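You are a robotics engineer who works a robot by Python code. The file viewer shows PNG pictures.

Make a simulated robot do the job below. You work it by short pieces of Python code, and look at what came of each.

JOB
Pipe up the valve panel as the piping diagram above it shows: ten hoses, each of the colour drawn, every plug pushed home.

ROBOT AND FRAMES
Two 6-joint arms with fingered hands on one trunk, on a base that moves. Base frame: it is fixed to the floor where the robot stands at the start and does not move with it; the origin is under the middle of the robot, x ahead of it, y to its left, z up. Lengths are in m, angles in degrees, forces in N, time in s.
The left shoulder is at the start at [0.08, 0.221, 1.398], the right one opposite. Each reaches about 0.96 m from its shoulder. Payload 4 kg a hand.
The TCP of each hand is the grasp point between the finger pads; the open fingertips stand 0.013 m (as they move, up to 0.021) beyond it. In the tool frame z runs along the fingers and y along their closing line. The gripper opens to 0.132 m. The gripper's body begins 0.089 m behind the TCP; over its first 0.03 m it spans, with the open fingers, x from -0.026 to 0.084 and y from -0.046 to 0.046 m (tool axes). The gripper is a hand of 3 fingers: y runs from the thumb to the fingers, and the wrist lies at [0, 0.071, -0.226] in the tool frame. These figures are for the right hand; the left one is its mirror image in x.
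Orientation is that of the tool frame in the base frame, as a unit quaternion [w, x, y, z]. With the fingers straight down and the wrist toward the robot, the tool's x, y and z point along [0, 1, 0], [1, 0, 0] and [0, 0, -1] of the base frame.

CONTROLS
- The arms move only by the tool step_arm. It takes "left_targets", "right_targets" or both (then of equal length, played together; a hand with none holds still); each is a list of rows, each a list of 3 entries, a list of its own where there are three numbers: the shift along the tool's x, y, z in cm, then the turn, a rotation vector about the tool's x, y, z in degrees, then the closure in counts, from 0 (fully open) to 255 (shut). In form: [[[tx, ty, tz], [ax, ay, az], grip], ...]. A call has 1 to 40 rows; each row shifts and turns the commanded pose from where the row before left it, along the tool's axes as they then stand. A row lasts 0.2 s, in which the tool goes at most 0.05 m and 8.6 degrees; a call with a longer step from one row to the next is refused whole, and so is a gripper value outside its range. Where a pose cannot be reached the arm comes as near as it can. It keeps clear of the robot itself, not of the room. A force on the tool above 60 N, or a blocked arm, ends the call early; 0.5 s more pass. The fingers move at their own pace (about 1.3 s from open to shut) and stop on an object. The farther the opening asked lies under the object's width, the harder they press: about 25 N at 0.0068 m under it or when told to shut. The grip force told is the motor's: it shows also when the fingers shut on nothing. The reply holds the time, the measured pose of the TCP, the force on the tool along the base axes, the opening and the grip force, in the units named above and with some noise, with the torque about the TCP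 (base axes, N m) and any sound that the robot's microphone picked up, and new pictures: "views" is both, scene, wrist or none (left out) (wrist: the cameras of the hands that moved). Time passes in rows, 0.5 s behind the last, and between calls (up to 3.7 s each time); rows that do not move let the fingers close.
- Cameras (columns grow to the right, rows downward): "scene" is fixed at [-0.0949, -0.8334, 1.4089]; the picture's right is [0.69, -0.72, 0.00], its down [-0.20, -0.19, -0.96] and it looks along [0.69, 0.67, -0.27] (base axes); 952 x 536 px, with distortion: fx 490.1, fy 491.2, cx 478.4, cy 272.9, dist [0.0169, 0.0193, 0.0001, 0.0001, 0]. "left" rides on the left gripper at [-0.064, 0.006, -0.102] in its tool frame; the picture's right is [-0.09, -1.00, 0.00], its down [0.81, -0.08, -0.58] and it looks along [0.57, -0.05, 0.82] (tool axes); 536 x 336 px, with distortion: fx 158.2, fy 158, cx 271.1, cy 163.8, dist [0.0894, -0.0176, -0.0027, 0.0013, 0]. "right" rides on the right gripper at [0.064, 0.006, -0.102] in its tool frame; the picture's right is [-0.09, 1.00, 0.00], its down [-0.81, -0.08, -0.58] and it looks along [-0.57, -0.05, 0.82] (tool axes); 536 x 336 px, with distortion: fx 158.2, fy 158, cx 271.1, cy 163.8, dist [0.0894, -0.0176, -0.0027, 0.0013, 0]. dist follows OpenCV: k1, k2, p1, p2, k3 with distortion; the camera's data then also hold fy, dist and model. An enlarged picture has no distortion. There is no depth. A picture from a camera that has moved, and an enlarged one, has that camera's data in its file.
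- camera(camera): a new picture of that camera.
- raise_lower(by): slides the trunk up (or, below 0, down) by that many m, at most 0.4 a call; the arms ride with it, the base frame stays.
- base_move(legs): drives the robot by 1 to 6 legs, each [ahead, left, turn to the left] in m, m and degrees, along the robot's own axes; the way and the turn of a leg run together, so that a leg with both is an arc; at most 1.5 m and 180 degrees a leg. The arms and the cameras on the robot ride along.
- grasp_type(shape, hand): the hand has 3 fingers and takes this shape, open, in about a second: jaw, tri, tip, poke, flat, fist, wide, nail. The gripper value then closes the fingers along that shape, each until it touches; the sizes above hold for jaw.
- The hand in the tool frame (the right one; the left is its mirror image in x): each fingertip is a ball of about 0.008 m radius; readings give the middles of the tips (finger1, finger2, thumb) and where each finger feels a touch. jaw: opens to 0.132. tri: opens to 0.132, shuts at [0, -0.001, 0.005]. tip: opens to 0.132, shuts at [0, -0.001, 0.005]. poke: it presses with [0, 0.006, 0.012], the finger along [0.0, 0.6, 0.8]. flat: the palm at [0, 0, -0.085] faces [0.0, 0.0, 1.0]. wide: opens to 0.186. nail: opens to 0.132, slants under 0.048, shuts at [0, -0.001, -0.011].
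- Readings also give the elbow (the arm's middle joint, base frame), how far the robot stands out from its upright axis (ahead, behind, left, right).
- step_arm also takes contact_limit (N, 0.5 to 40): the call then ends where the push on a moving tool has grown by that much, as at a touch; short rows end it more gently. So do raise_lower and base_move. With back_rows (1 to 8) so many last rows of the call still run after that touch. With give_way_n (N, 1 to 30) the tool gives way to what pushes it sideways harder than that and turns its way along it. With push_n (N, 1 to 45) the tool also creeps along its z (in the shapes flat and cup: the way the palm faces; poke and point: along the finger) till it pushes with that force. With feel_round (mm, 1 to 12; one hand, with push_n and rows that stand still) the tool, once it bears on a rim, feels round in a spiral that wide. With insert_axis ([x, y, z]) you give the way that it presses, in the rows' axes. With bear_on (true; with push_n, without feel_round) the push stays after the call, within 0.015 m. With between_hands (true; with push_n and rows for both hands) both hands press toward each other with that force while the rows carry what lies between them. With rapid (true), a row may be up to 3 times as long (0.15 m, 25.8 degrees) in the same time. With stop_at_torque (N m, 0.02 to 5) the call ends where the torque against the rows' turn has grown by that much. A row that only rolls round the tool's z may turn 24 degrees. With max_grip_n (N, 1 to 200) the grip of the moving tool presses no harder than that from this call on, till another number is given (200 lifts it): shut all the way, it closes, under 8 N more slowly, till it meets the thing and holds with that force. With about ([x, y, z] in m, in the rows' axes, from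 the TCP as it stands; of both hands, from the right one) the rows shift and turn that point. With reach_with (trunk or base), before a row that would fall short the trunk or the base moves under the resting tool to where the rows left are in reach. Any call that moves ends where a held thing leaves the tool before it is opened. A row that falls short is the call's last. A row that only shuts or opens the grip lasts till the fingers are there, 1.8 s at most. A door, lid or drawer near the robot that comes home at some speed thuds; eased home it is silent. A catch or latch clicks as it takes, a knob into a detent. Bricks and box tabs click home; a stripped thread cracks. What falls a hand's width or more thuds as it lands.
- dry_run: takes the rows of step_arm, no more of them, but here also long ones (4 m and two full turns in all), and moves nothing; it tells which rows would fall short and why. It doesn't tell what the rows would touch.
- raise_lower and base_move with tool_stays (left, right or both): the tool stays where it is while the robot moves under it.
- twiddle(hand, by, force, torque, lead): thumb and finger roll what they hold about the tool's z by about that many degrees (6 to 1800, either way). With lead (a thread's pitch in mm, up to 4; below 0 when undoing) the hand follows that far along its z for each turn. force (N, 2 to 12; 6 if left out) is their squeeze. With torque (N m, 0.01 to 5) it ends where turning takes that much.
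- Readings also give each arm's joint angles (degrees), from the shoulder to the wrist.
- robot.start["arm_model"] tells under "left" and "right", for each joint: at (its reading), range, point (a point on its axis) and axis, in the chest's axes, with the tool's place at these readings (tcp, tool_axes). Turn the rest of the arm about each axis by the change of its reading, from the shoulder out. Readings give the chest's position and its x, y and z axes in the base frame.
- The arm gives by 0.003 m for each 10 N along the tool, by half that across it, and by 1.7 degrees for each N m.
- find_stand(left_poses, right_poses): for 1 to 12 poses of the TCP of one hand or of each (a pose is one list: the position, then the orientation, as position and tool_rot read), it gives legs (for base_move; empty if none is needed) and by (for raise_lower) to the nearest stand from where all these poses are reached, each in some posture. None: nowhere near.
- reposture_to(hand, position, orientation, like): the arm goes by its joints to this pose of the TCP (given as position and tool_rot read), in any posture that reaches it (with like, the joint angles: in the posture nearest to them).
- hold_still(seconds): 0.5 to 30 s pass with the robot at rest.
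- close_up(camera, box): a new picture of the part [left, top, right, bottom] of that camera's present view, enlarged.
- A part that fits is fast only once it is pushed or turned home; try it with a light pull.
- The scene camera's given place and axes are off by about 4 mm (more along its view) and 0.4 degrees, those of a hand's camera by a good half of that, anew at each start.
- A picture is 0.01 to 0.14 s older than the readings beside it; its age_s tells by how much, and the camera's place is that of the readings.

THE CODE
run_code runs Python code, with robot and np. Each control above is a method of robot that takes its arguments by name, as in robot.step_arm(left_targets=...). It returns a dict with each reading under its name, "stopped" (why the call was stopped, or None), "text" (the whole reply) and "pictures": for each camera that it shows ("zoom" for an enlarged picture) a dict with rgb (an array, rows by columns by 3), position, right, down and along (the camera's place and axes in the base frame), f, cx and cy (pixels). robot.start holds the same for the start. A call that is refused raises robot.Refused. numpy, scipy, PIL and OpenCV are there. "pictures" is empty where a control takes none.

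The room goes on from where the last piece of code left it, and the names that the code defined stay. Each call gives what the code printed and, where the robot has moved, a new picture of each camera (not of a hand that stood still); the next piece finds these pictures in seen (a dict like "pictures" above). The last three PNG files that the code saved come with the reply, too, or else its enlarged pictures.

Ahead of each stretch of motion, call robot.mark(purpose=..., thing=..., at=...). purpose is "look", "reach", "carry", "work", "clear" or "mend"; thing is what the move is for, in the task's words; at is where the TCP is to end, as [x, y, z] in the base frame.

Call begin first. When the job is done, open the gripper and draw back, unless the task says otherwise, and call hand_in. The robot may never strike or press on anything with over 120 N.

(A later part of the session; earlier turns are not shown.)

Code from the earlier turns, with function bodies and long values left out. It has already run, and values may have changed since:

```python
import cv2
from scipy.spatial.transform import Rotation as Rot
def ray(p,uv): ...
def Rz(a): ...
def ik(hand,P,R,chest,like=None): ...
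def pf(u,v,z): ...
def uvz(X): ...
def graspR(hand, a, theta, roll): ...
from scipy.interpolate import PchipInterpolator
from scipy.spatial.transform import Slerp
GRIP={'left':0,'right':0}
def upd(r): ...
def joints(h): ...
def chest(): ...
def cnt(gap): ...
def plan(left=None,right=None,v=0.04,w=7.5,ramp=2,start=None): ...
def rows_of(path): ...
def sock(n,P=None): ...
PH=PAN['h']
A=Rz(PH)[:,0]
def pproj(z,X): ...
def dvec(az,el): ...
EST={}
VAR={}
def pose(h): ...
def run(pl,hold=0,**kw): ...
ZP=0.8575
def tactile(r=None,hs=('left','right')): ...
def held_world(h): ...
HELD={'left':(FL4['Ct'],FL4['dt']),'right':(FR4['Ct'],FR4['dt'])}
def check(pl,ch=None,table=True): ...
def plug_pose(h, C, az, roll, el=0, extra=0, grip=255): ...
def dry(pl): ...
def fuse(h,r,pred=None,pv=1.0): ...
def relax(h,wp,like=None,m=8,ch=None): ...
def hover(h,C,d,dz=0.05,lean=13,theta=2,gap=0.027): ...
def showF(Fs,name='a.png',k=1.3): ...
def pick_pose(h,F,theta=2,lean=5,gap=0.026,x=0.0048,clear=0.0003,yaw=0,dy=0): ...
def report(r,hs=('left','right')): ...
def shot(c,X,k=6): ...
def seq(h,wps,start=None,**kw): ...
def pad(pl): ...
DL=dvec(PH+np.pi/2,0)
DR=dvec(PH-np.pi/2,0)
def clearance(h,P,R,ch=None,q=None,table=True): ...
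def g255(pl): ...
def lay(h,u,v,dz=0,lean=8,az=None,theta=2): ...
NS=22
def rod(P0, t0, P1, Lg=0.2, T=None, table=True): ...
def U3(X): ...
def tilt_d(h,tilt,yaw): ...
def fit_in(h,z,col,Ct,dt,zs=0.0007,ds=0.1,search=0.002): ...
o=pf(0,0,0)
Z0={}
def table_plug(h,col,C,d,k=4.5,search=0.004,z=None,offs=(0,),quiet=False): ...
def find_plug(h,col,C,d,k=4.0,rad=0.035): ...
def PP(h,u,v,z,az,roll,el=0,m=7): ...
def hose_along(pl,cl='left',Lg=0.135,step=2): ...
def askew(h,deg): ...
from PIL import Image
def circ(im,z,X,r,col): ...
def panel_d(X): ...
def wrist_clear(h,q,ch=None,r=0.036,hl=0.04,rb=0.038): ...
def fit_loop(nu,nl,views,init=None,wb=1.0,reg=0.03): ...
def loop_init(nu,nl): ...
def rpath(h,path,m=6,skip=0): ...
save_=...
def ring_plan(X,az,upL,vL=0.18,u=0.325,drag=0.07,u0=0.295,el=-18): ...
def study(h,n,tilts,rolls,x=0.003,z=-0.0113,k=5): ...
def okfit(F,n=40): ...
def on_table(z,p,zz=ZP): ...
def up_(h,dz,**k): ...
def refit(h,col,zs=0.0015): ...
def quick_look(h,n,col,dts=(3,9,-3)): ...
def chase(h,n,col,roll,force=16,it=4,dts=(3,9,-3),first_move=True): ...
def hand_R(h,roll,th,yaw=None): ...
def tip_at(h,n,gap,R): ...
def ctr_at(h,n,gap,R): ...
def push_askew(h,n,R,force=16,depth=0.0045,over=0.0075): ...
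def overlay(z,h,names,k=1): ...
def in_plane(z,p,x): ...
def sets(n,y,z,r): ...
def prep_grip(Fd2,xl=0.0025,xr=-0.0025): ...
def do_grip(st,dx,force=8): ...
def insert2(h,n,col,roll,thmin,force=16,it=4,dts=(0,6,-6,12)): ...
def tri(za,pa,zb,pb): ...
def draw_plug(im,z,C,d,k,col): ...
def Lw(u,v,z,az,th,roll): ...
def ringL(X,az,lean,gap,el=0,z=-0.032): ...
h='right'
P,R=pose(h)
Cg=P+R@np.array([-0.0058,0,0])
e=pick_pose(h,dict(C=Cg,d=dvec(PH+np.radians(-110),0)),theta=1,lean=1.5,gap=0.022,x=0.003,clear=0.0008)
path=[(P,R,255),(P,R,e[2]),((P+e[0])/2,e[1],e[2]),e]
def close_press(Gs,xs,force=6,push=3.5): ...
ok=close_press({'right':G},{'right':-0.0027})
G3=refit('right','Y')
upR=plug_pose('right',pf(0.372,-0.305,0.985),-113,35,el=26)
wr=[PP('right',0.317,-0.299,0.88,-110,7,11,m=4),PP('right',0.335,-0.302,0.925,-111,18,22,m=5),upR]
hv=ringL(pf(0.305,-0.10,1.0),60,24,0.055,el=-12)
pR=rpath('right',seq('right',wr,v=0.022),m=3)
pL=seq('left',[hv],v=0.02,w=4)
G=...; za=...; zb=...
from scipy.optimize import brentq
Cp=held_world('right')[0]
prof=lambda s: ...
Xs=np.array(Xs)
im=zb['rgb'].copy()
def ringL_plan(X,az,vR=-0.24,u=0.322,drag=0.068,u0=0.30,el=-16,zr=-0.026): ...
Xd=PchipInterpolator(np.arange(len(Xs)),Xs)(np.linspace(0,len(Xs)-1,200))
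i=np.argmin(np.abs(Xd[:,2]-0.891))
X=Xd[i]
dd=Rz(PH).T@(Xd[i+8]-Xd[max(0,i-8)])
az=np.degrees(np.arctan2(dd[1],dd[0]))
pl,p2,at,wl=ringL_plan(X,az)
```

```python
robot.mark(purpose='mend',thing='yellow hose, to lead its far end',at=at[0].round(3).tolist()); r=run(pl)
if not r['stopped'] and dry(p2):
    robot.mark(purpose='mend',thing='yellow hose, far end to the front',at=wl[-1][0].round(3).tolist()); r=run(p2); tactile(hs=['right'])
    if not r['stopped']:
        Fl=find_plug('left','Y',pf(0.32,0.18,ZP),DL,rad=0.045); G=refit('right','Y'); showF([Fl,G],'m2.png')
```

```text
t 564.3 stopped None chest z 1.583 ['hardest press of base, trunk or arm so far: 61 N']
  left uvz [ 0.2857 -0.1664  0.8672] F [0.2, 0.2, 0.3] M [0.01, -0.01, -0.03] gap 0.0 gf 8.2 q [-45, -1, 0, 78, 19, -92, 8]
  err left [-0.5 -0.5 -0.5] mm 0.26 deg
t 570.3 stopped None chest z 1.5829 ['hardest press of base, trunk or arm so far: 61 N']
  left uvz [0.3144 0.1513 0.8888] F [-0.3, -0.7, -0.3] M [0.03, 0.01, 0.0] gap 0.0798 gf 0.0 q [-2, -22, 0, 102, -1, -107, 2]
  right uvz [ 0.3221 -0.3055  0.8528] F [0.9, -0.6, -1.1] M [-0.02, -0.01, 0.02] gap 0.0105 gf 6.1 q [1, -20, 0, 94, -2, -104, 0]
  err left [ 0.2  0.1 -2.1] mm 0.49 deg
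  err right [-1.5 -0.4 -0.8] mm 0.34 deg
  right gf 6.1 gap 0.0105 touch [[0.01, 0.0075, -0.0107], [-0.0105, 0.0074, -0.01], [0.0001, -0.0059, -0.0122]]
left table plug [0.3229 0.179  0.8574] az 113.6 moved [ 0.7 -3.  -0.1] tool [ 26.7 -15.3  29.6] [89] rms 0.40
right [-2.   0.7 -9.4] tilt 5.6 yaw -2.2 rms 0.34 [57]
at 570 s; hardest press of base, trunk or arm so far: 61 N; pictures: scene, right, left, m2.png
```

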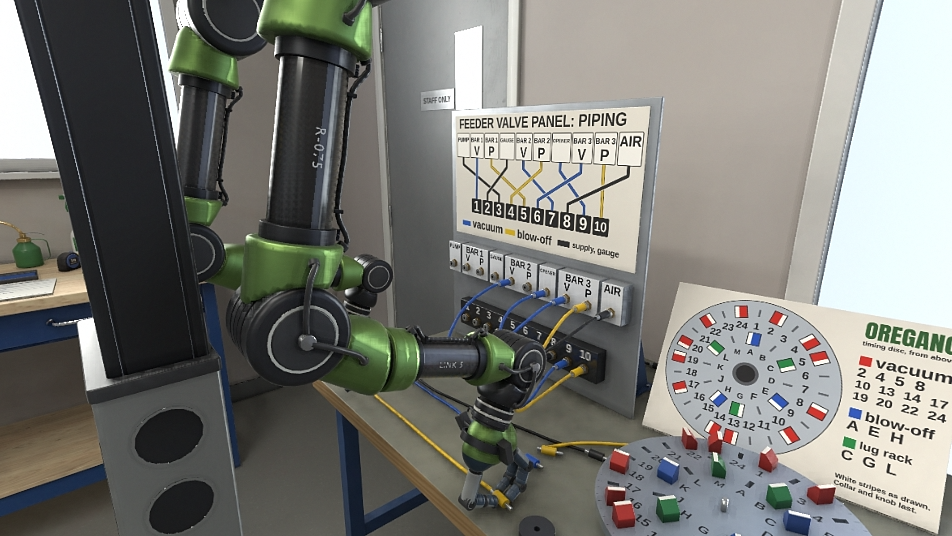

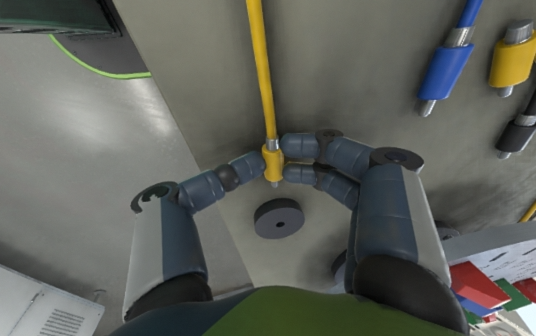

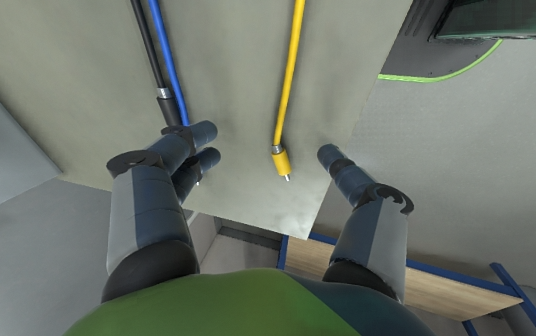

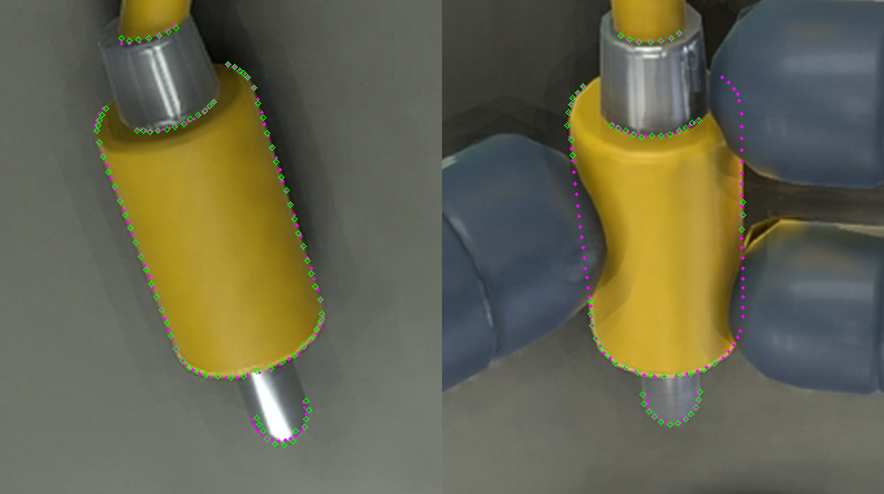

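```python
def pick_up(Fd,col,x=0.0025,lean=1.5,theta=1,gap=0.022,yaw=None,force=6):
    w={}
    for h,F in Fd.items():
        e=pick_pose(h,F,theta=theta,lean=lean,gap=gap,x=x,clear=0.0006,yaw=(yaw or {}).get(h,0)); P,R=pose(h)
        w[h]=[(e[0]+[0,0,0.026],Slerp([0,1],Rot.from_matrix([R,e[1]]))(0.7).as_matrix(),cnt(gap+0.003)),(e[0]+[0,0,0.012],e[1],e[2]),e]
    pl=plan(**w,v=0.014,ramp=1); pl={h:rpath(h,p,m=2)+[w[h][-1]] for h,p in pl.items()}; check(pl)
    if not dry(pl): return False
    robot.mark(purpose='reach',thing='hose plug',at=e[0].round(3).tolist()); r=run(pl)
    Gs={h:table_plug(h,col,F['C'],F['d'],search=0.003) for h,F in Fd.items()}; showF(list(Gs.values()),'m2.png'); xs={h:x*(1 if h=='left' else -1) for h in Fd}
    if r['stopped'] or not all(okfit(G) and abs(G['Ct'][0]-xs[h])<0.003 and abs(G['Ct'][1])<0.0035 for h,G in Gs.items()): return False
    ok=close_press(Gs,xs,force=force); G2=[refit(h,col) for h in Fd]; showF(list(Gs.values())+G2,'m2.png'); return ok
ok=pick_up({'left':Fl},'Y',x=0.002,yaw={'left':-3}); print(ok)
```

```text
left rows 7 min margin 2 at 3 jump 4 end q [  10.  -14.    0.   87.    6. -112.   11.] clear [(2.3, 'table', 'rtip', 6), (133.1, 'loopB2V', 'cam', 0), (191.0, 'loopB3V', 'cam', 6), (201.4, 'sB1V', 'wrist', 5)]
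hands apart 0.284
t 572.2 stopped None chest z 1.583 ['hardest press of base, trunk or arm so far: 61 N']
  left uvz [0.3208 0.1773 0.8489] F [0.0, 0.3, 1.3] M [-0.01, 0.0, -0.01] gap 0.0218 gf 0.0 q [10, -14, 0, 88, 6, -111, 11]
  err left [ 0.9 -0.2 -0.2] mm 0.33 deg
left table plug [0.3227 0.1791 0.8573] az 113.6 moved [ 0.2  0.1 -0.1] tool [ 2.5 -0.9 -8.4] [84] rms 0.82
t 574.0 stopped None chest z 1.5829 ['left_mean force: [-0.24, -0.29, 2.84]', 'right_mean force: [0.09, 0.11, -0.12]', 'hardest press of base, trunk or arm so far: 61 N']
  left uvz [0.322  0.1771 0.8484] F [-0.4, 0.2, 0.1] M [-0.01, 0.02, 0.02] gap 0.0118 gf 6.3 q [10, -14, 0, 88, 6, -111, 11]
  left gf 6.3 gap 0.0118 touch [[-0.0104, 0.0073, -0.0109], [0.011, 0.0062, -0.0112], [0.0007, -0.0083, -0.0111]]
[[[-0.0121, 0.0134, -0.0113], [0.0117, 0.0122, -0.0116], [-0.0004, -0.0142, -0.0128]]]
left [ 2.8 -0.2 -8.1] tilt 1.2 yaw -4.7 rms 0.36 [53]
True
at 574 s; hardest press of base, trunk or arm so far: 61 N; pictures: scene, left, m2.png
```

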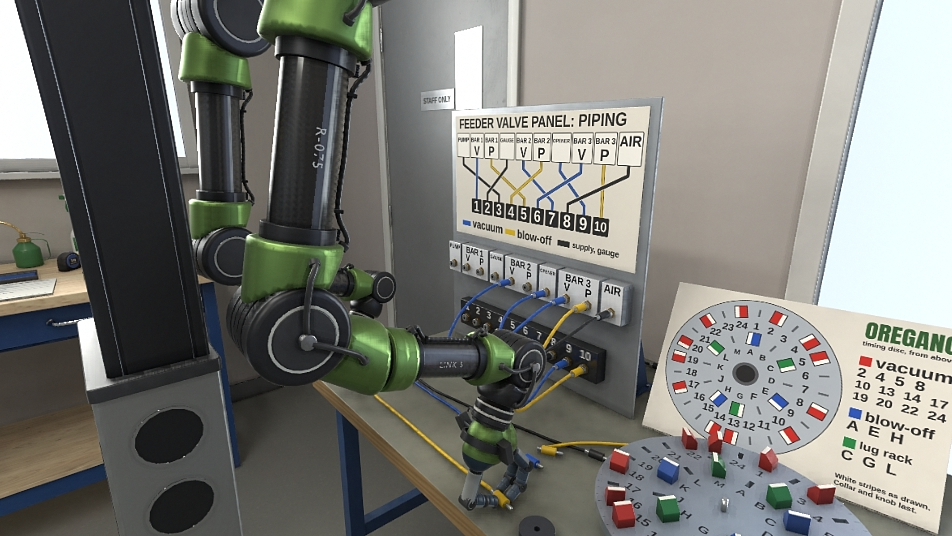

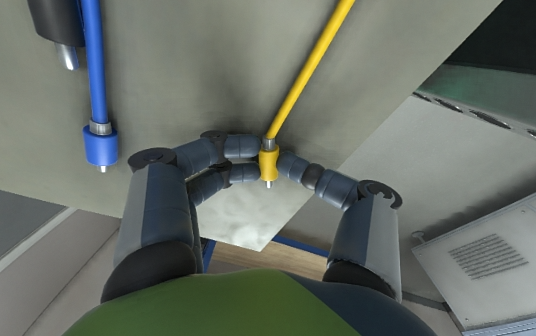

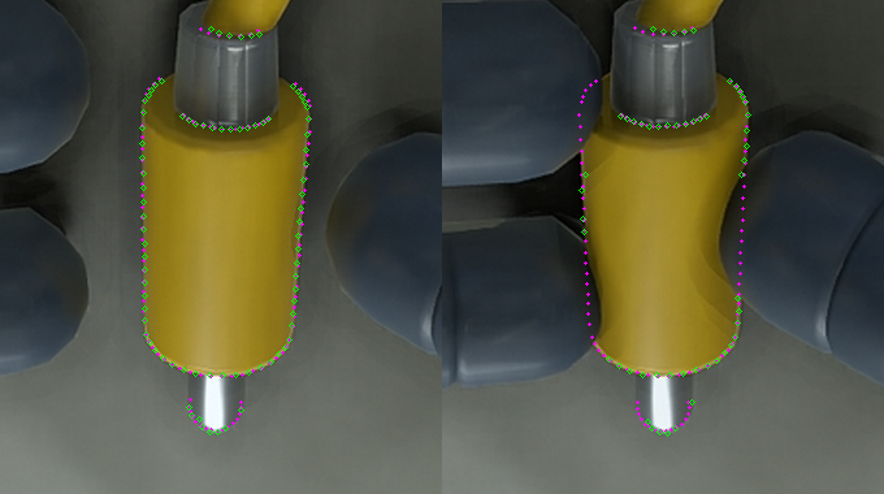

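```python
rollL=61; RL=hand_R('left',rollL,11)
def Mof(h,wp,other,Lg=0.135):
    d=wp[1]@HELD[h][1]; a=wp[0]+wp[1]@HELD[h][0]-d*0.021; X,T,M,Fp=rod(a,-d,other,Lg); return (wp[1].T@M*1000).round(0),np.linalg.norm(a-other).round(3),U3(X)[NS//2].round(3)
tl=sock('5')-A*0.045
for (u,v,z,az,ro,el) in[(0.34,-0.124,1.072,-97,43,36),(0.35,-0.19,1.02,-115,38,34),(0.35,-0.19,1.02,-125,38,38),(0.33,-0.2,1.03,-120,40,42),(0.31,-0.22,1.04,-118,42,45),(0.30,-0.2,1.08,-115,45,50)]:
    w=PP('right',u,v,z,az,ro,el,m=5); q=ik('right',w[0],w[1],chest(),np.array([-75,-25,0,126,-15,-107,78.])); print((u,v,z,az,ro,el),Mof('right',w,tl),None if q is None else q.round(0),clearance('right',w[0],w[1],q=q)[:1])
```

```text
(0.34, -0.124, 1.072, -97, 43, 36) (array([ -1., -23., -20.]), np.float64(0.35), array([0.256, 0.022, 0.929])) [ -75.  -25.    0.  126.  -15. -109.   75.] [(160.2, 'loopB3V', 'rtip')]
(0.35, -0.19, 1.02, -115, 38, 34) (array([ -1., -22., -18.]), np.float64(0.366), array([ 0.236, -0.041,  0.882])) [ -59.  -25.    0.  121.   -3. -110.   85.] [(123.4, 'loopAIR', 'rdj')]
(0.35, -0.19, 1.02, -125, 38, 38) (array([ -1., -24., -20.]), np.float64(0.365), array([ 0.226, -0.054,  0.877])) [ -54.  -23.    0.  120.    2. -110.   92.] [(121.9, 'loopAIR', 'rdj')]
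(0.33, -0.2, 1.03, -120, 40, 42) (array([ -2., -21., -23.]), np.float64(0.359), array([ 0.226, -0.054,  0.882])) [ -56.  -25.    0.  121.   -6. -110.   84.] [(111.8, 'loopAIR', 'rdj')]
(0.31, -0.22, 1.04, -118, 42, 45) (array([ -2., -17., -24.]), np.float64(0.36), array([ 0.221, -0.069,  0.886])) [ -55.  -26.    0.  121.  -15. -110.   76.] [(102.8, 'loopAIR', 'rdj')]
(0.3, -0.2, 1.08, -115, 45, 50) (array([ -2., -13., -27.]), np.float64(0.357), array([ 0.236, -0.049,  0.92 ])) [ -63.  -28.    0.  126.  -22. -109.   72.] [(122.1, 'loopAIR', 'rtip')]
at 574 s; hardest press of base, trunk or arm so far: 61 N; pictures: none, as the robot has not moved
```

```python
wl=[PP('left',0.322,0.174,0.885,104,9,10,m=3),PP('left',0.305,0.165,0.94,85,24,20,m=5),PP('left',0.26,0.15,0.975,62,37,22),PP('left',0.18,0.125,0.972,38,49,16),PP('left',0.10,0.075,0.949,17,58,7),tip_at('left','5',0.02,RL),tip_at('left','5',0.008,RL)]
wr=[PP('right',0.323,-0.303,0.885,-91,13,10,m=4),PP('right',0.325,-0.28,0.94,-94,24,24,m=5),PP('right',0.325,-0.255,0.99,-100,33,35,m=5),PP('right',0.32,-0.22,1.035,-105,40,43,m=5),PP('right',0.31,-0.195,1.065,-108,43,47,m=5),PP('right',0.305,-0.188,1.075,-108,44,48,m=5),PP('right',0.303,-0.186,1.077,-108,44,48,m=5)]
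pl=g255(plan(left=wl,right=wr,v=0.025,w=6.5)); pl={h:rpath(h,p,m=3) for h,p in pl.items()}; check(pl,table=False); hose_along(pl,'right',step=5)
if dry(pl):
    robot.mark(purpose='carry',thing='yellow hose to socket 5',at=wl[-1][0].round(3).tolist())
    r=run(pl); tactile()
    if not r['stopped']: ok=insert2('left','5','Y',rollL,11,force=14,dts=(0,7,-7,14))
```

```text
left rows 27 min margin 4 at 0 jump 11 end q [  3.  13.   0.  62.  23. -65. -95.] clear [(19.2, 's5', 'ftip', 27), (23.7, 'p6', 'ftip', 27), (24.2, 'loopB3V', 'rtip', 27), (29.4, 'sB1V', 'wrist', 27)]
right rows 27 min margin 5 at 9 jump 6 end q [ -66.  -28.    0.  126.  -23. -109.   70.] clear [(72.2, 'disc', 'fk', 0), (76.0, 'loopB3P', 'rk', 7), (87.3, 'loopAIR', 'wrist', 3), (127.5, 'loopOPEN', 'rk', 8)]
hands apart 0.126
2 span 0.445 mid [ 0.297 -0.062  0.856] M tool [ 1. -8.  3.] loop 0.125 B2V
7 span 0.418 mid [ 0.29  -0.057  0.855] M tool [  0. -10.   1.] loop 0.120 B2V
12 span 0.384 mid [ 0.299 -0.05   0.864] M tool [ -1. -12. -10.] loop 0.117 B3P
17 span 0.352 mid [ 0.28  -0.048  0.875] M tool [ -1. -18. -21.] loop 0.096 B2V
22 span 0.334 mid [ 0.274 -0.041  0.896] M tool [ -2. -14. -29.] loop 0.072 B2V
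27 span 0.343 mid [ 0.249 -0.037  0.913] M tool [ -2. -13. -26.] loop 0.033 B3V
t 580.1 stopped None chest z 1.5835 ['hardest press of base, trunk or arm so far: 61 N']
  left uvz [0.0348 0.0117 0.9299] F [0.4, -0.9, -0.2] M [0.05, 0.0, 0.01] gap 0.0109 gf 6.0 q [3, 12, 0, 62, 24, -65, -96]
  right uvz [ 0.2994 -0.1924  1.0721] F [0.9, -0.3, -0.3] M [-0.03, -0.02, 0.0] gap 0.0112 gf 5.5 q [-68, -28, 0, 126, -23, -110, 71]
  err left [0.5 0.9 1.2] mm 0.38 deg
  err right [-0.6  0.2  0.8] mm 0.25 deg
  left gf 6.0 gap 0.0109 touch [[-0.0101, 0.0061, -0.0108], [0.0118, 0.0057, -0.0098], [-0.0004, -0.0066, -0.0114]]
  right gf 5.5 gap 0.0112 touch [[0.0106, 0.0071, -0.0104], [-0.0109, 0.007, -0.0101], [0.0002, -0.0073, -0.0114]]
left anchor [1.  1.3 0.1] [ 2.6 -0.2 -7.5] tilt 2.3 yaw -4.6 rms 0.42 [51] dev 1.1
left 5 tip u,v,z mm [6.7 1.4 0.7] az 7.6 el 4.1
  turn 0.4 wrist 18
582.3 stopped in row 1 (right hand): the held thing left the tool; the commanded pose is now the measured one [1.1 0.2 0.2] 0.0103
t 582.3 stopped stopped in row 1 (right hand): the held thing left the tool; the commanded pose is now the measured one chest z 1.5835 ['heard: thud', 'hardest press of base, trunk or arm so far: 61 N', 'stopped in row 1 (right hand): the held thing left the tool; the commanded pose is now the measured one']
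  left uvz [0.035  0.0115 0.9298] F [1.1, 0.2, 0.2] M [-0.01, 0.0, 0.0] gap 0.0103 gf 6.1 q [3, 12, 0, 62, 23, -65, -96]
  left gf 6.1 gap 0.0103 touch [[-0.0101, 0.0083, -0.0107], [0.0114, 0.006, -0.0109], [0.0009, -0.0069, -0.0116]]
left 5 tip u,v,z mm [ 7.8 -0.1  0.5] az 7.6 el 4.1
NOT in 5
at 582 s; hardest press of base, trunk or arm so far: 61 N; pictures: scene, right, left, m2.png
```

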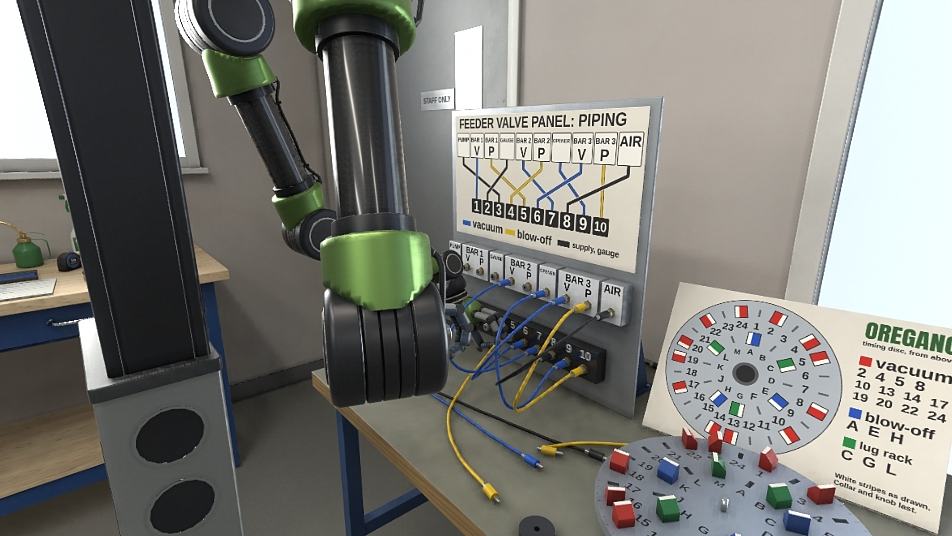

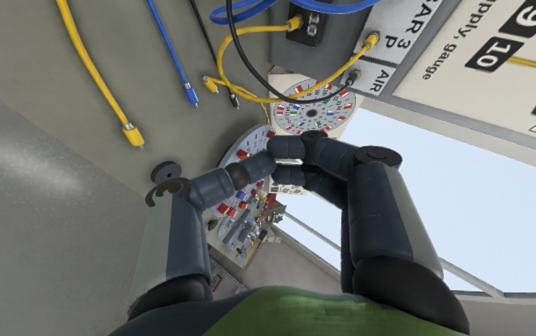

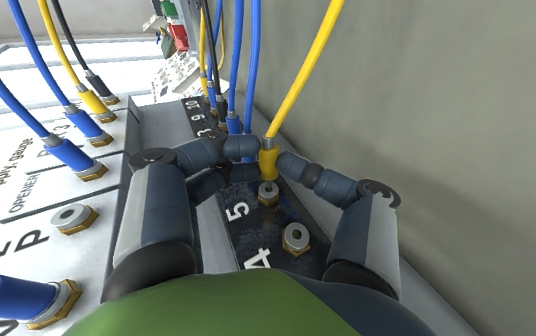

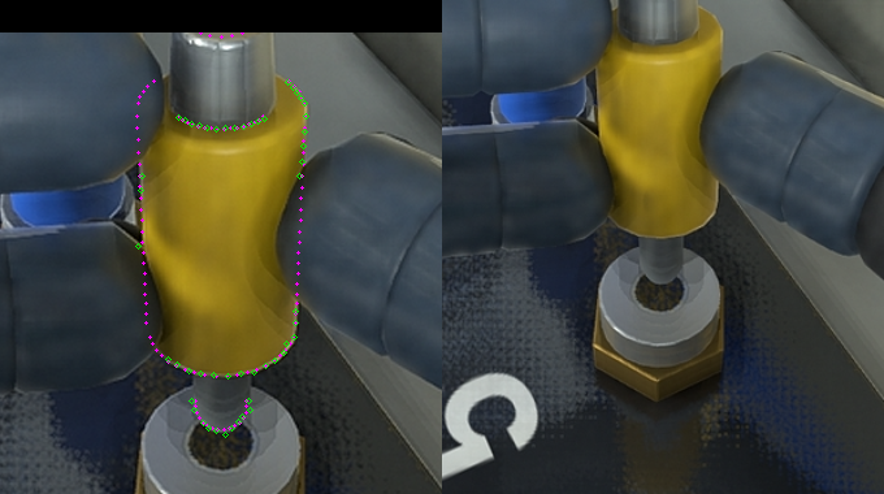

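```python
ok=insert2('left','5','Y',rollL,11,force=14,dts=(0,7,-7,14))
```

```text
left anchor [0.9 1.2 0.1] [ 2.7 -0.  -7.3] tilt 0.5 yaw -5.4 rms 0.50 [52] dev 2.0
left 5 tip u,v,z mm [7.  1.9 0.7] az 9.6 el 4.3
  turn 0.9 wrist 19
583.5 None [-3.9 -0.2  0.2] 0.0102
585.8 None [0.4 0.2 0.4] 0.0066 lat 0.004799441482572102
t 585.8 stopped None chest z 1.5848 ['hardest press of base, trunk or arm so far: 61 N']
  left uvz [0.0218 0.0146 0.9331] F [0.4, 0.2, 0.4] M [0.01, 0.01, 0.0] gap 0.0066 gf 5.2 q [3, 14, 0, 60, 24, -64, -97]
  left gf 5.2 gap 0.0066 touch [[-0.0126, 0.0067, -0.0042], [0.0094, 0.0051, -0.0043], [0.0001, -0.006, -0.0079]]
left 5 tip u,v,z mm [-5.3  3.5  4.4] az 9.3 el 5.2
NOT in 5
at 586 s; hardest press of base, trunk or arm so far: 61 N; pictures: scene, left, m2.png
```

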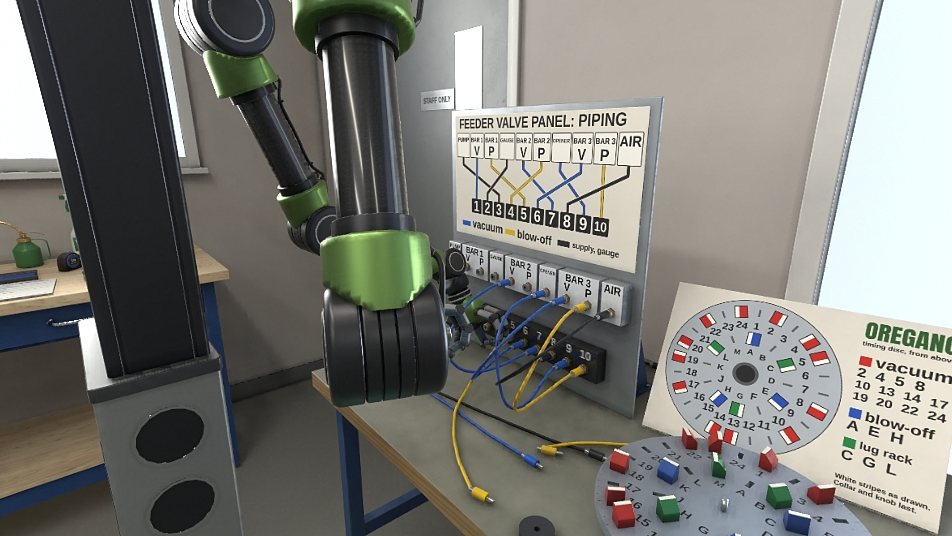

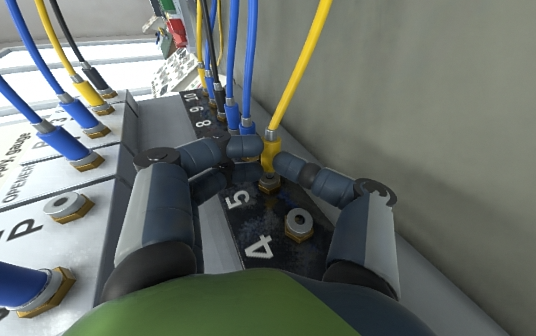

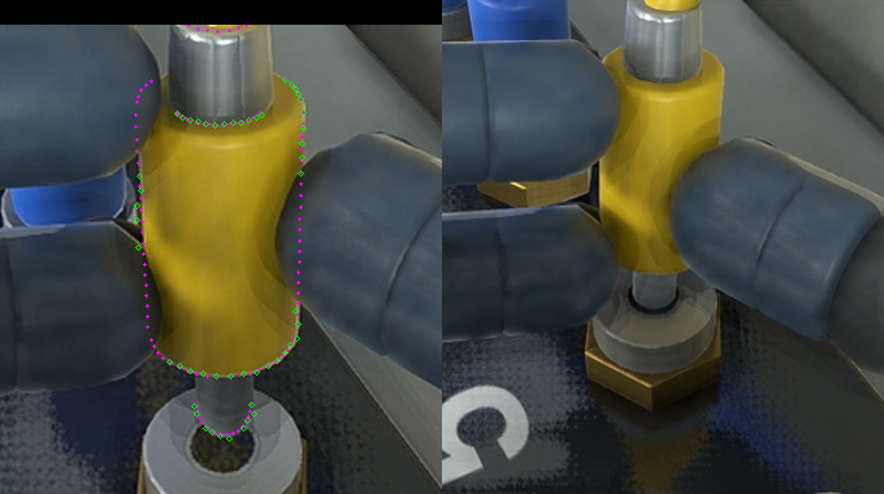

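```python
h='left'; z=shot(h,sock('5')-A*0.02,4.2); P,R=pose(h); best=None
for x0,z0,t0 in((0,-0.002,0),(0.0015,-0.003,5),(-0.001,-0.001,-4)):
    G=fit_in(h,z,'Y',np.array([x0,0,z0]),tilt_d(h,t0,-4),zs=0.002,ds=0.15); print((G['Ct']*1000).round(1),'%.1f %.1f %.2f'%(G['tilt'],G['yaw'],G['rms']),G['n'],((uvz(G['C']+G['d']*0.0264)-uvz(sock('5')))*1000).round(1),np.degrees(np.arccos(G['d']@A)).round(1))
    if best is None or G['n'][0]>best['n'][0]: best=G
im=cv2.resize(z['rgb'],None,fx=2,fy=2,interpolation=cv2.INTER_CUBIC); circ(im,z,sock('5'),0.009,(255,0,0)); circ(im,z,sock('5'),0.0036,(255,0,0)); Image.fromarray(im).save('m1.png')
z2=shot('scene',sock('5')-A*0.02,14); im2=z2['rgb'].copy(); draw_plug(im2,z2,best['C'],best['d'],1,(255,0,0)); Image.fromarray(im2).save('m3.png'); showF([best],'m2.png')
```

```text
[-0.1 -1.2 -0.7] 0.9 -3.0 0.38 [55] [-4.1 -2.7  0.7] 10.6
[-0.3 -1.2 -1.1] 1.6 -3.0 0.34 [43] [-3.8 -2.7  0.7] 9.9
[-0.1 -1.2 -0.7] 0.9 -3.0 0.38 [55] [-4.1 -2.7  0.6] 10.6
at 586 s; hardest press of base, trunk or arm so far: 61 N; pictures: m1.png, m3.png, m2.png
```

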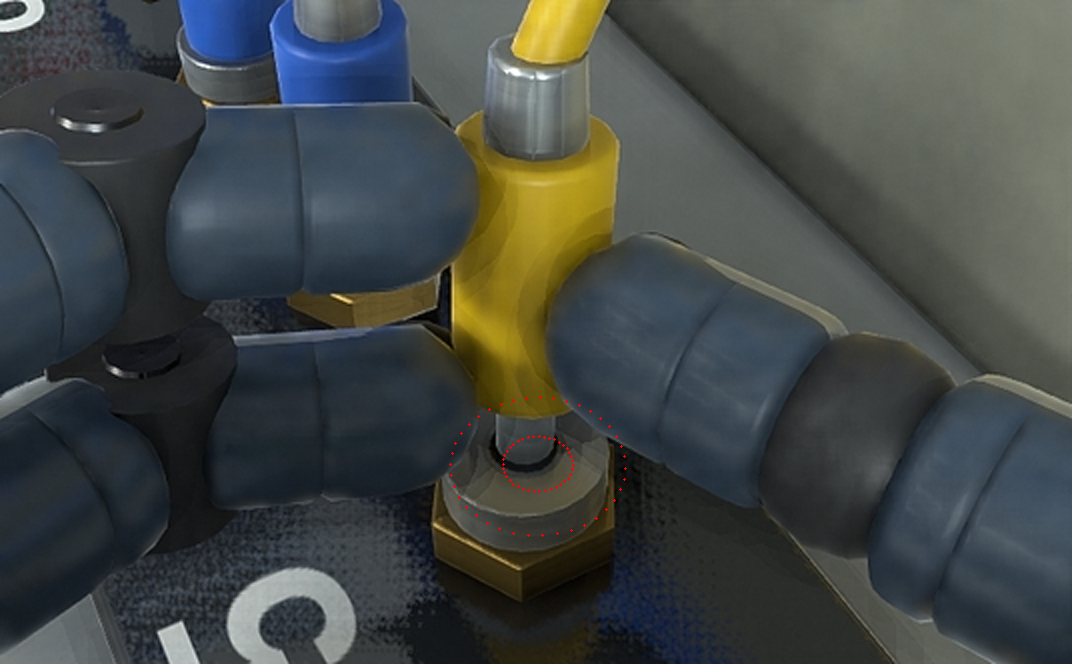

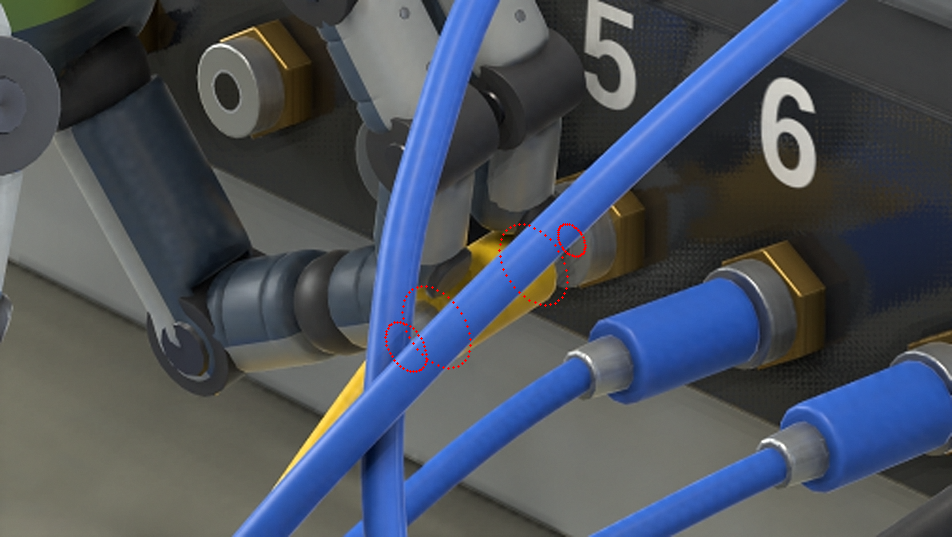

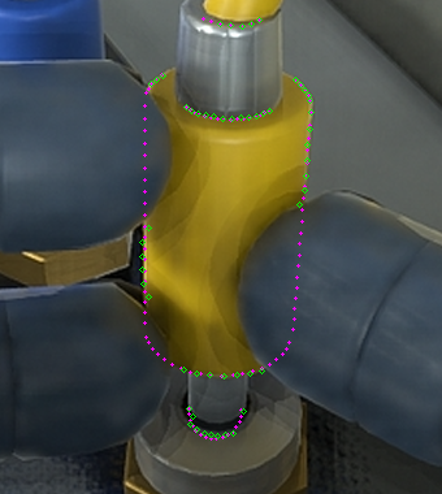

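```python
h='left'; P,R=pose(h); HELD[h]=(best['Ct'],best['dt']); d=R@best['dt']; Mo=P+R@best['Ct']+d*(0.0264-0.003)
ax=np.cross(d,A); tot=np.arcsin(np.linalg.norm(ax)); ax/=np.linalg.norm(ax)
def swing(deg,adv): Q=Rot.from_rotvec(ax*np.radians(deg)).as_matrix(); return (Mo+Q@(P-Mo)+Q@d*adv,Q@R,255)
for dg in(3,4,5,6):
    w=swing(dg,0.006); q=ik(h,w[0],w[1],chest(),joints(h)); print(dg,wrist_clear(h,q)[0],[c for c in clearance(h,w[0],w[1],q=q) if c[2] not in('wrist','flange2')][:3])
path=[(P,R,255),swing(1.5,0.0003),swing(3,0.0006),swing(4.3,0.001),swing(4.3,0.003),swing(4.3,0.005),swing(4.3,0.007),swing(4.3,0.008)]
robot.mark(purpose='work',thing='plug into socket 5',at=path[-1][0].round(3).tolist())
r=upd(robot.step_arm(left_targets=rows_of(path),max_grip_n=9,contact_limit=9)); fuse(h,r); report(r,[h]); tactile(hs=[h])
z=shot(h,sock('5')-A*0.016,4.2); G=fit_in(h,z,'Y',HELD[h][0],HELD[h][1],zs=0.002,ds=0.12); print((G['Ct']*1000).round(1),'%.1f %.1f %.2f'%(G['tilt'],G['yaw'],G['rms']),G['n'],((uvz(G['C']+G['d']*0.0264)-uvz(sock('5')))*1000).round(1),np.degrees(np.arccos(G['d']@A)).round(1)); showF([G],'m2.png')
im=cv2.resize(z['rgb'],None,fx=2,fy=2,interpolation=cv2.INTER_CUBIC); circ(im,z,sock('5'),0.009,(255,0,0)); Image.fromarray(im).save('m1.png')
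```

```text
3 (np.float64(11.8), 'sB1P', 'wball') [(3.6, 's5', 'ftip'), (11.2, 's4', 'tdj'), (12.4, 'lowblock', 'ftip')]
4 (np.float64(8.8), 'sB1P', 'wball') [(3.5, 's5', 'ftip'), (10.8, 's4', 'tdj'), (12.2, 'lowblock', 'ftip')]
5 (np.float64(5.9), 'sB1P', 'wball') [(3.4, 's5', 'ftip'), (10.4, 's4', 'tdj'), (11.6, 's3', 'tp')]
6 (np.float64(3.0), 'sB1P', 'wball') [(3.4, 's5', 'ftip'), (10.0, 's4', 'tdj'), (10.8, 's3', 'tp')]
t 587.9 stopped None chest z 1.5828 ['hardest press of base, trunk or arm so far: 61 N']
  left uvz [0.0167 0.0179 0.9332] F [-4.0, 2.9, -0.3] M [-0.02, -0.01, 0.07] gap 0.0045 gf 8.8 q [4, 18, 0, 55, 23, -67, -99]
  left gf 8.8 gap 0.0045 touch [[-0.0072, 0.0045, -0.0047], [0.018, 0.0046, -0.0095], [0.0051, -0.0082, -0.0033]]
[-0.9 -0.4 -0.4] 11.2 -2.5 0.36 [19] [-8.7 -5.7 -2.2] 4.5
at 588 s; hardest press of base, trunk or arm so far: 61 N; pictures: scene, left, m2.png, m1.png
```

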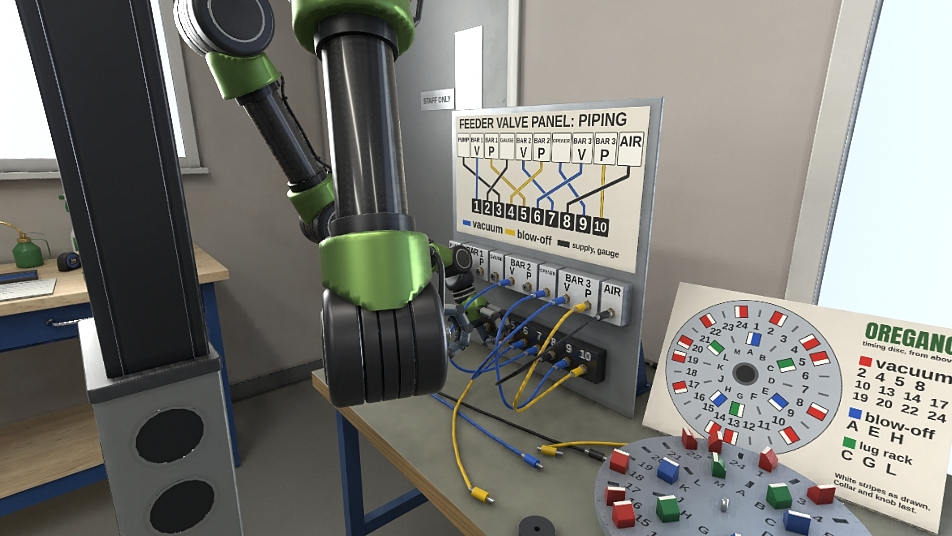

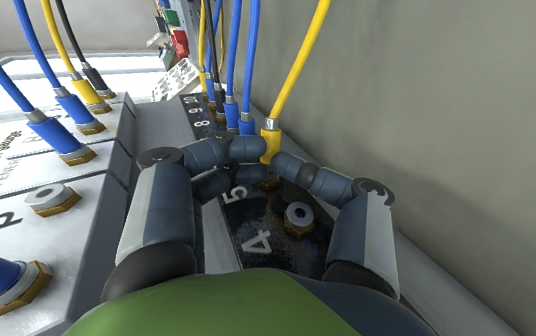

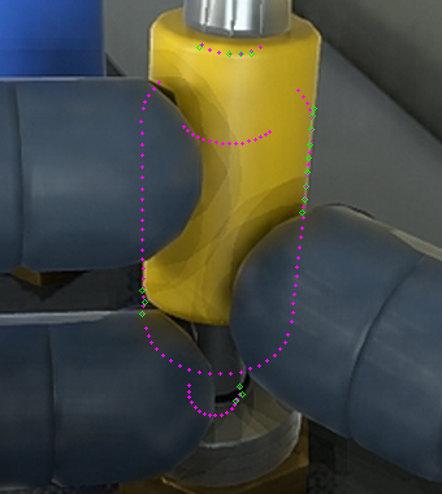

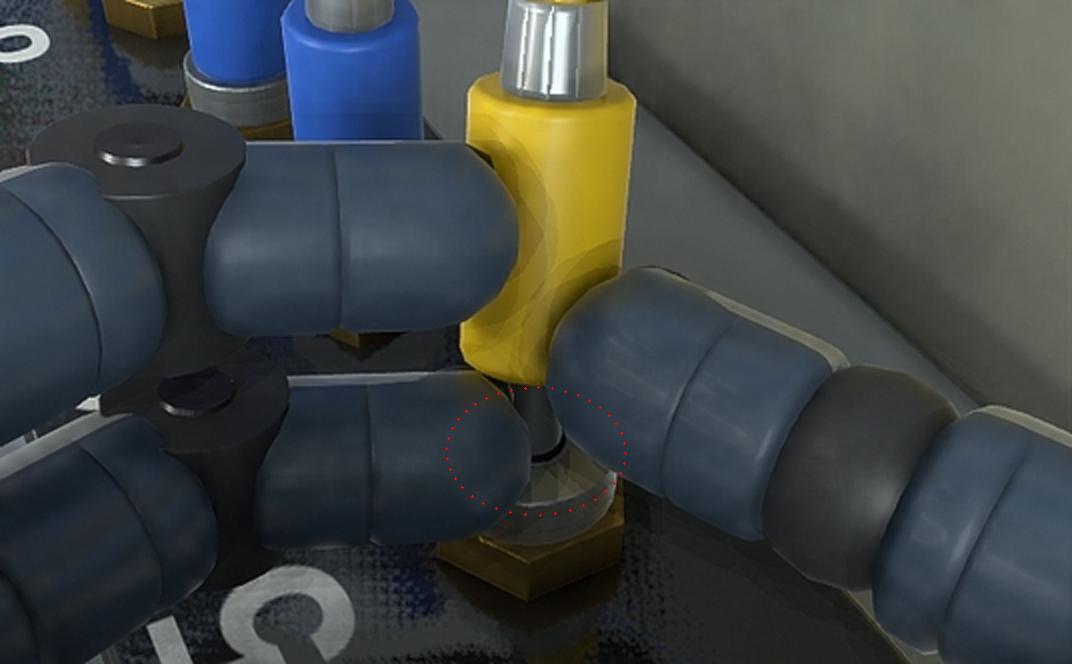

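```python
h='left'; P,R=pose(h); Cl_=np.array([-0.007,-0.001,-0.001]); HELD[h]=(Cl_,tilt_d(h,2,0)); d=R@HELD[h][1]
def Lw(u,v,z,az,th,roll): R_=graspR('left',dvec(PH+np.radians(az),0),th,roll); return (pf(u,v,z)-R_@Cl_,R_,255)
wl=[(P-d*0.012,R,255),Lw(0.095,0.07,0.935,16,8,54),Lw(0.19,0.135,0.915,45,5,38),Lw(0.275,0.185,0.895,72,3,22),Lw(0.318,0.208,0.868,84,2,11),Lw(0.32,0.21,0.8595,85,2,10)]
hv=hover('right',pf(0.335,-0.275,ZP),DR,dz=0.045,lean=11,gap=0.026)
pL=rpath('left',seq('left',wl,v=0.022,w=6.5),m=3); pL=[(P+A*0.0022,R,255)]+pL; pR=rpath('right',seq('right',[hv],v=0.02,w=5),m=3)
pl=pad({'left':pL,'right':pR}); check(pl)
if dry(pl):
    robot.mark(purpose='mend',thing='yellow hose plug back to the front strip',at=wl[-1][0].round(3).tolist())
    r=run(pl,max_grip_n=6); tactile(hs=['left']); z=shot('left',pose('left')[0],2.5); save_(z,'m2.png',1)
```

```text
left rows 21 min margin 11 at 20 jump 8 end q [  14.  -19.    0.   94.  -11. -104.  -18.] clear [(-4.8, 'sB1V', 'wrist', 0), (0.6, 'sB1P', 'flange2', 0), (1.2, 's5', 'ftip', 0), (3.1, 'upblock', 'wrist', 0)]
right rows 21 min margin 4 at 12 jump 7 end q [  -8.  -24.    0.  106.    2. -111.    9.] clear [(53.5, 'table', 'ttip', 12), (77.8, 'loopB3P', 'rk', 10), (86.1, 'loopAIR', 'rk', 8), (107.0, 'disc', 'fk', 12)]
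hands apart 0.291
t 589.2 stopped stopped in row 5 (left hand): the held thing left the tool; the commanded pose is now the measured one chest z 1.5835 ['heard: thud', 'hardest press of base, trunk or arm so far: 61 N', 'stopped in row 5 (left hand): the held thing left the tool; the commanded pose is now the measured one']
  left uvz [0.0298 0.0181 0.9326] F [0.4, 0.5, 0.3] M [0.0, 0.02, -0.02] gap 0.0 gf 5.3 q [4, 15, 0, 60, 22, -69, -96]
  right uvz [ 0.3027 -0.204   1.0461] F [-0.1, 0.2, -0.2] M [0.03, 0.01, 0.02] gap 0.0094 gf 0.1 q [-61, -30, 0, 126, -17, -106, 65]
  err left [ 265.5 -228.6   73.7] mm 95.72 deg
  err right [ 39.3  63.2 143.6] mm 42.45 deg
  left gf 5.3 gap 0.0 touch None
at 589 s; hardest press of base, trunk or arm so far: 61 N; pictures: scene, right, left, m2.png
```

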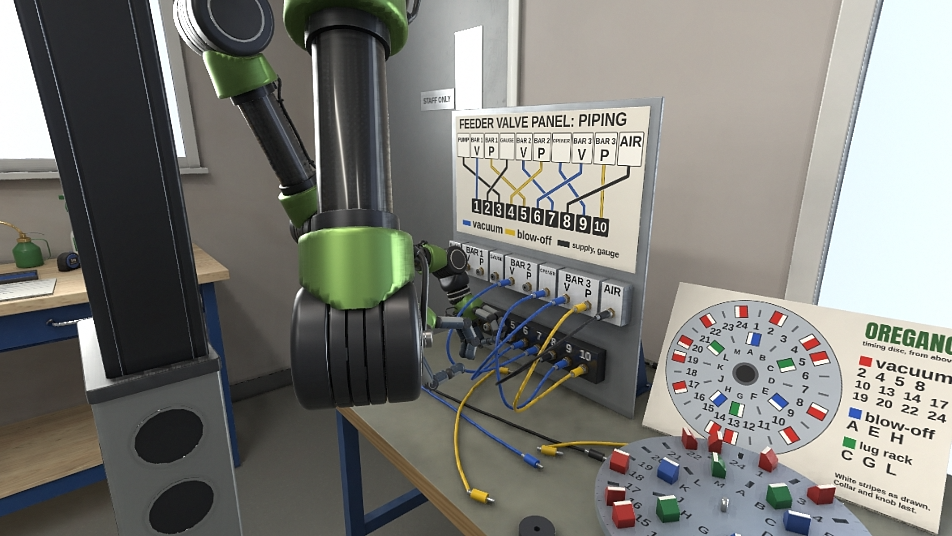

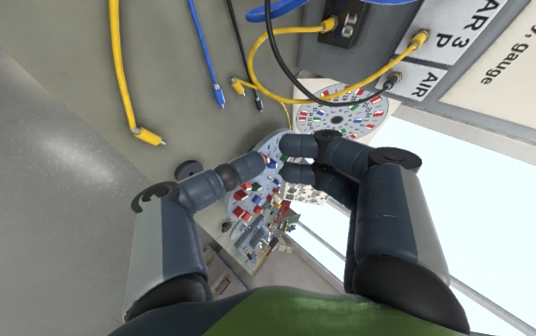

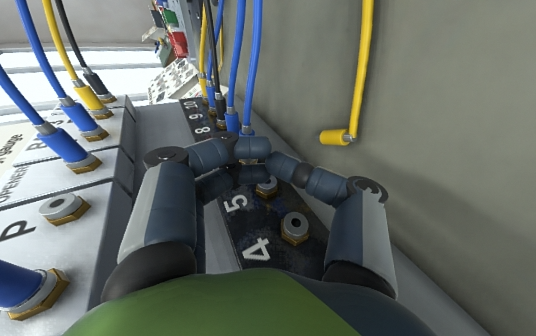

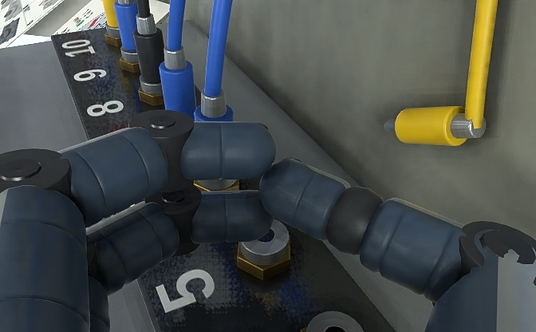

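```python
GRIP['right']=cnt(0.0094); GRIP['left']=255
zr=robot.camera(camera='right')['pictures']['right']; z=shot('right',pf(0.345,-0.25,ZP),4); save_(z,'m1.png',1)
Fr=find_plug('right','Y',pf(0.34,-0.25,ZP),dvec(PH+np.radians(-45),0),k=6,rad=0.045); showF([Fr],'m2.png')
for yaw in(0,-10,-20):
    e=pick_pose('right',Fr,theta=1,lean=1.5,gap=0.022,x=0.002,yaw=yaw); q=ik('right',e[0],e[1],chest(),np.array([-8,-24,0,106,2,-111,9.])); print(yaw,q.round(0),clearance('right',e[0],e[1],q=q,table=False)[:2])
```

```text
right table plug [ 0.3403 -0.2774  0.8575] az -66.3 moved [-1.   3.6  0. ] tool [ -22.3 -174.8  106.4] [84] rms 0.32
0 [ -11.  -17.    0.   90.   -9. -110.  -13.] [(59.7, 'loopAIR', 'wrist'), (63.5, 'loopB3P', 'wrist')]
-10 [  -8.  -16.    0.   89.   -4. -111.   -5.] [(58.9, 'loopAIR', 'wrist'), (61.6, 'loopB3P', 'wrist')]
-20 [  -6.  -16.    0.   89.    0. -111.    2.] [(60.6, 'loopAIR', 'wrist'), (62.5, 'loopB3P', 'wrist')]
at 589 s; hardest press of base, trunk or arm so far: 61 N; pictures: m1.png, m2.png
```

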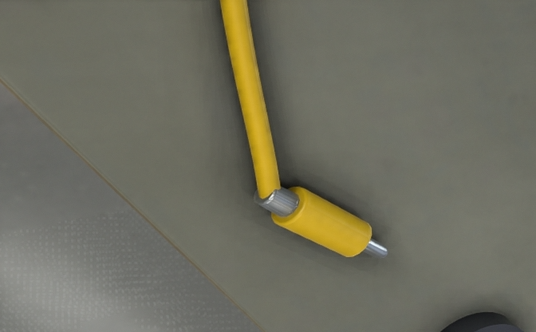

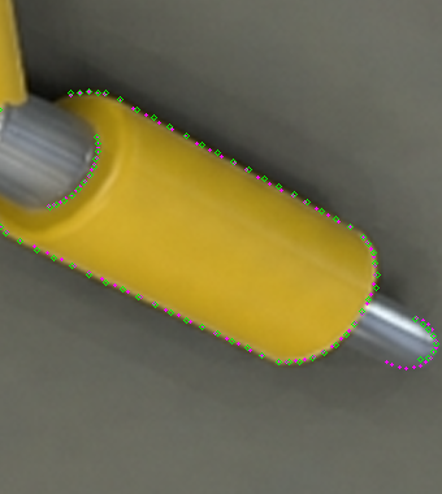

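```python
def pick_up(Fd,col,x=0.0025,lean=1.5,theta=1,gap=0.022,yaw=None,force=6,other=None,pre=None,v=0.014,thing='hose plug',purpose='reach'):
    w={}
    for h,F in Fd.items():
        e=pick_pose(h,F,theta=theta,lean=lean,gap=gap,x=x,clear=0.0006,yaw=(yaw or {}).get(h,0)); P,R=pose(h)
        w[h]=[(e[0]+[0,0,0.012],e[1],e[2]),e]; m=(e[0]+[0,0,0.028],relax(h,(e[0]+[0,0,0.028],Slerp([0,1],Rot.from_matrix([R if not pre else pre[h][-1][1],e[1]]))(0.8).as_matrix()),m=3)[1],cnt(gap+0.004))
        if pre: p1=seq(h,pre[h]+[m],v=0.028,w=6.5,ramp=1); g0=GRIP[h]; GRIP[h]=m[2]; w[h]=p1+seq(h,w[h],start=m[:2],v=v,ramp=1)[1:]; GRIP[h]=g0
        else: w[h]=seq(h,[m]+w[h],v=v,ramp=1)
        w[h]=rpath(h,w[h],m=2)+[e]
    pl=pad({**w,**(other or {})}); check(pl)
    if not dry(pl): return False
    robot.mark(purpose=purpose,thing=thing,at=e[0].round(3).tolist()); r=run(pl)
    Gs={h:table_plug(h,col,F['C'],F['d'],search=0.003,offs=(0,-0.003,0.003)) for h,F in Fd.items()}; showF(list(Gs.values()),'m2.png'); xs={h:x*(1 if h=='left' else -1) for h in Fd}
    if r['stopped'] or not all(okfit(G) and abs(G['Ct'][0]-xs[h])<0.004 and abs(G['Ct'][1])<0.004 for h,G in Gs.items()): return False
    ok=close_press(Gs,xs,force=force); G2=[refit(h,col) for h in Fd]; showF(list(Gs.values())+G2,'m2.png'); return ok
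P,R=pose('left'); waitL=relax('left',ringL(pf(0.29,0.0,1.02),55,26,0.055,el=-10),m=6)
pL=rpath('left',seq('left',[(pf(0.045,0.08,0.942),R,cnt(0.01)),relax('left',(pf(0.15,0.135,0.985),Slerp([0,1],Rot.from_matrix([R,waitL[1]]))(0.5).as_matrix(),cnt(0.035))),relax('left',ringL(pf(0.28,0.06,1.025),58,26,0.05,el=-10),m=6),waitL],v=0.03,w=7),m=4)
ok=pick_up({'right':Fr},'Y',x=0.002,gap=0.024,other={'left':pL},pre={'right':[relax('right',hover('right',Fr['C'],Fr['d'],dz=0.09,lean=18,theta=12,gap=0.028),m=4)]},thing='yellow hose, right plug taken again',purpose='mend'); print(ok)
zs=shot('scene',pf(0.17,-0.1,0.88),3); save_(zs,'m3.png',1)
```

```text
right rows 16 min margin 3 at 11 jump 11 end q [ -11.  -17.    0.   90.   -9. -110.  -13.] clear [(2.4, 'table', 'rtip', 14), (59.8, 'loopAIR', 'wrist', 14), (63.7, 'loopB3P', 'wrist', 14), (97.1, 'disc', 'body1', 14)]
left rows 16 min margin 7 at 13 jump 15 end q [ -25.  -21.    0.  118.    8. -108.  -10.] clear [(11.5, 'sB1V', 'wrist', 0), (13.4, 's5', 'ftip', 0), (16.3, 'sB1P', 'flange2', 0), (20.2, 'upblock', 'wrist', 0)]
hands apart 0.149
t 593.4 stopped None chest z 1.5828 ['hardest press of base, trunk or arm so far: 61 N']
  right uvz [ 0.3412 -0.2751  0.8497] F [0.6, 0.1, 0.3] M [0.02, -0.05, 0.02] gap 0.0244 gf 0.0 q [-11, -18, 0, 90, -9, -110, -13]
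  left uvz [ 0.2812 -0.0109  0.9912] F [-0.3, 0.1, 0.0] M [-0.03, 0.02, 0.01] gap 0.0545 gf 0.1 q [-25, -22, 0, 118, 8, -107, -9]
  err right [-0.6  0.4  0.5] mm 0.30 deg
  err left [ 0.3  1.2 -0.5] mm 0.26 deg
right table plug [ 0.3412 -0.2774  0.8576] az -66.1 moved [-0.9  0.   0.1] tool [-2.2 -0.7 -7.9] [84] rms 0.44
t 595.3 stopped None chest z 1.5828 ['left_mean force: [-0.06, 0.0, 0.01]', 'right_mean force: [-0.51, -0.46, 3.1]', 'hardest press of base, trunk or arm so far: 61 N']
  right uvz [ 0.3418 -0.2757  0.8484] F [-0.6, -0.3, 3.0] M [-0.01, 0.02, -0.02] gap 0.0113 gf 5.7 q [-11, -18, 0, 90, -9, -110, -13]
  right gf 5.7 gap 0.0113 touch [[0.0104, 0.0068, -0.0106], [-0.0111, 0.006, -0.0111], [0.0022, -0.0095, -0.009]]
[[[0.0121, 0.0128, -0.0107], [-0.012, 0.0131, -0.0114], [-0.0002, -0.0143, -0.0128]]]
right [-2.6  0.1 -9.4] tilt 0.6 yaw -0.6 rms 0.34 [55]
True
at 595 s; hardest press of base, trunk or arm so far: 61 N; pictures: scene, right, left, m2.png, m3.png
```

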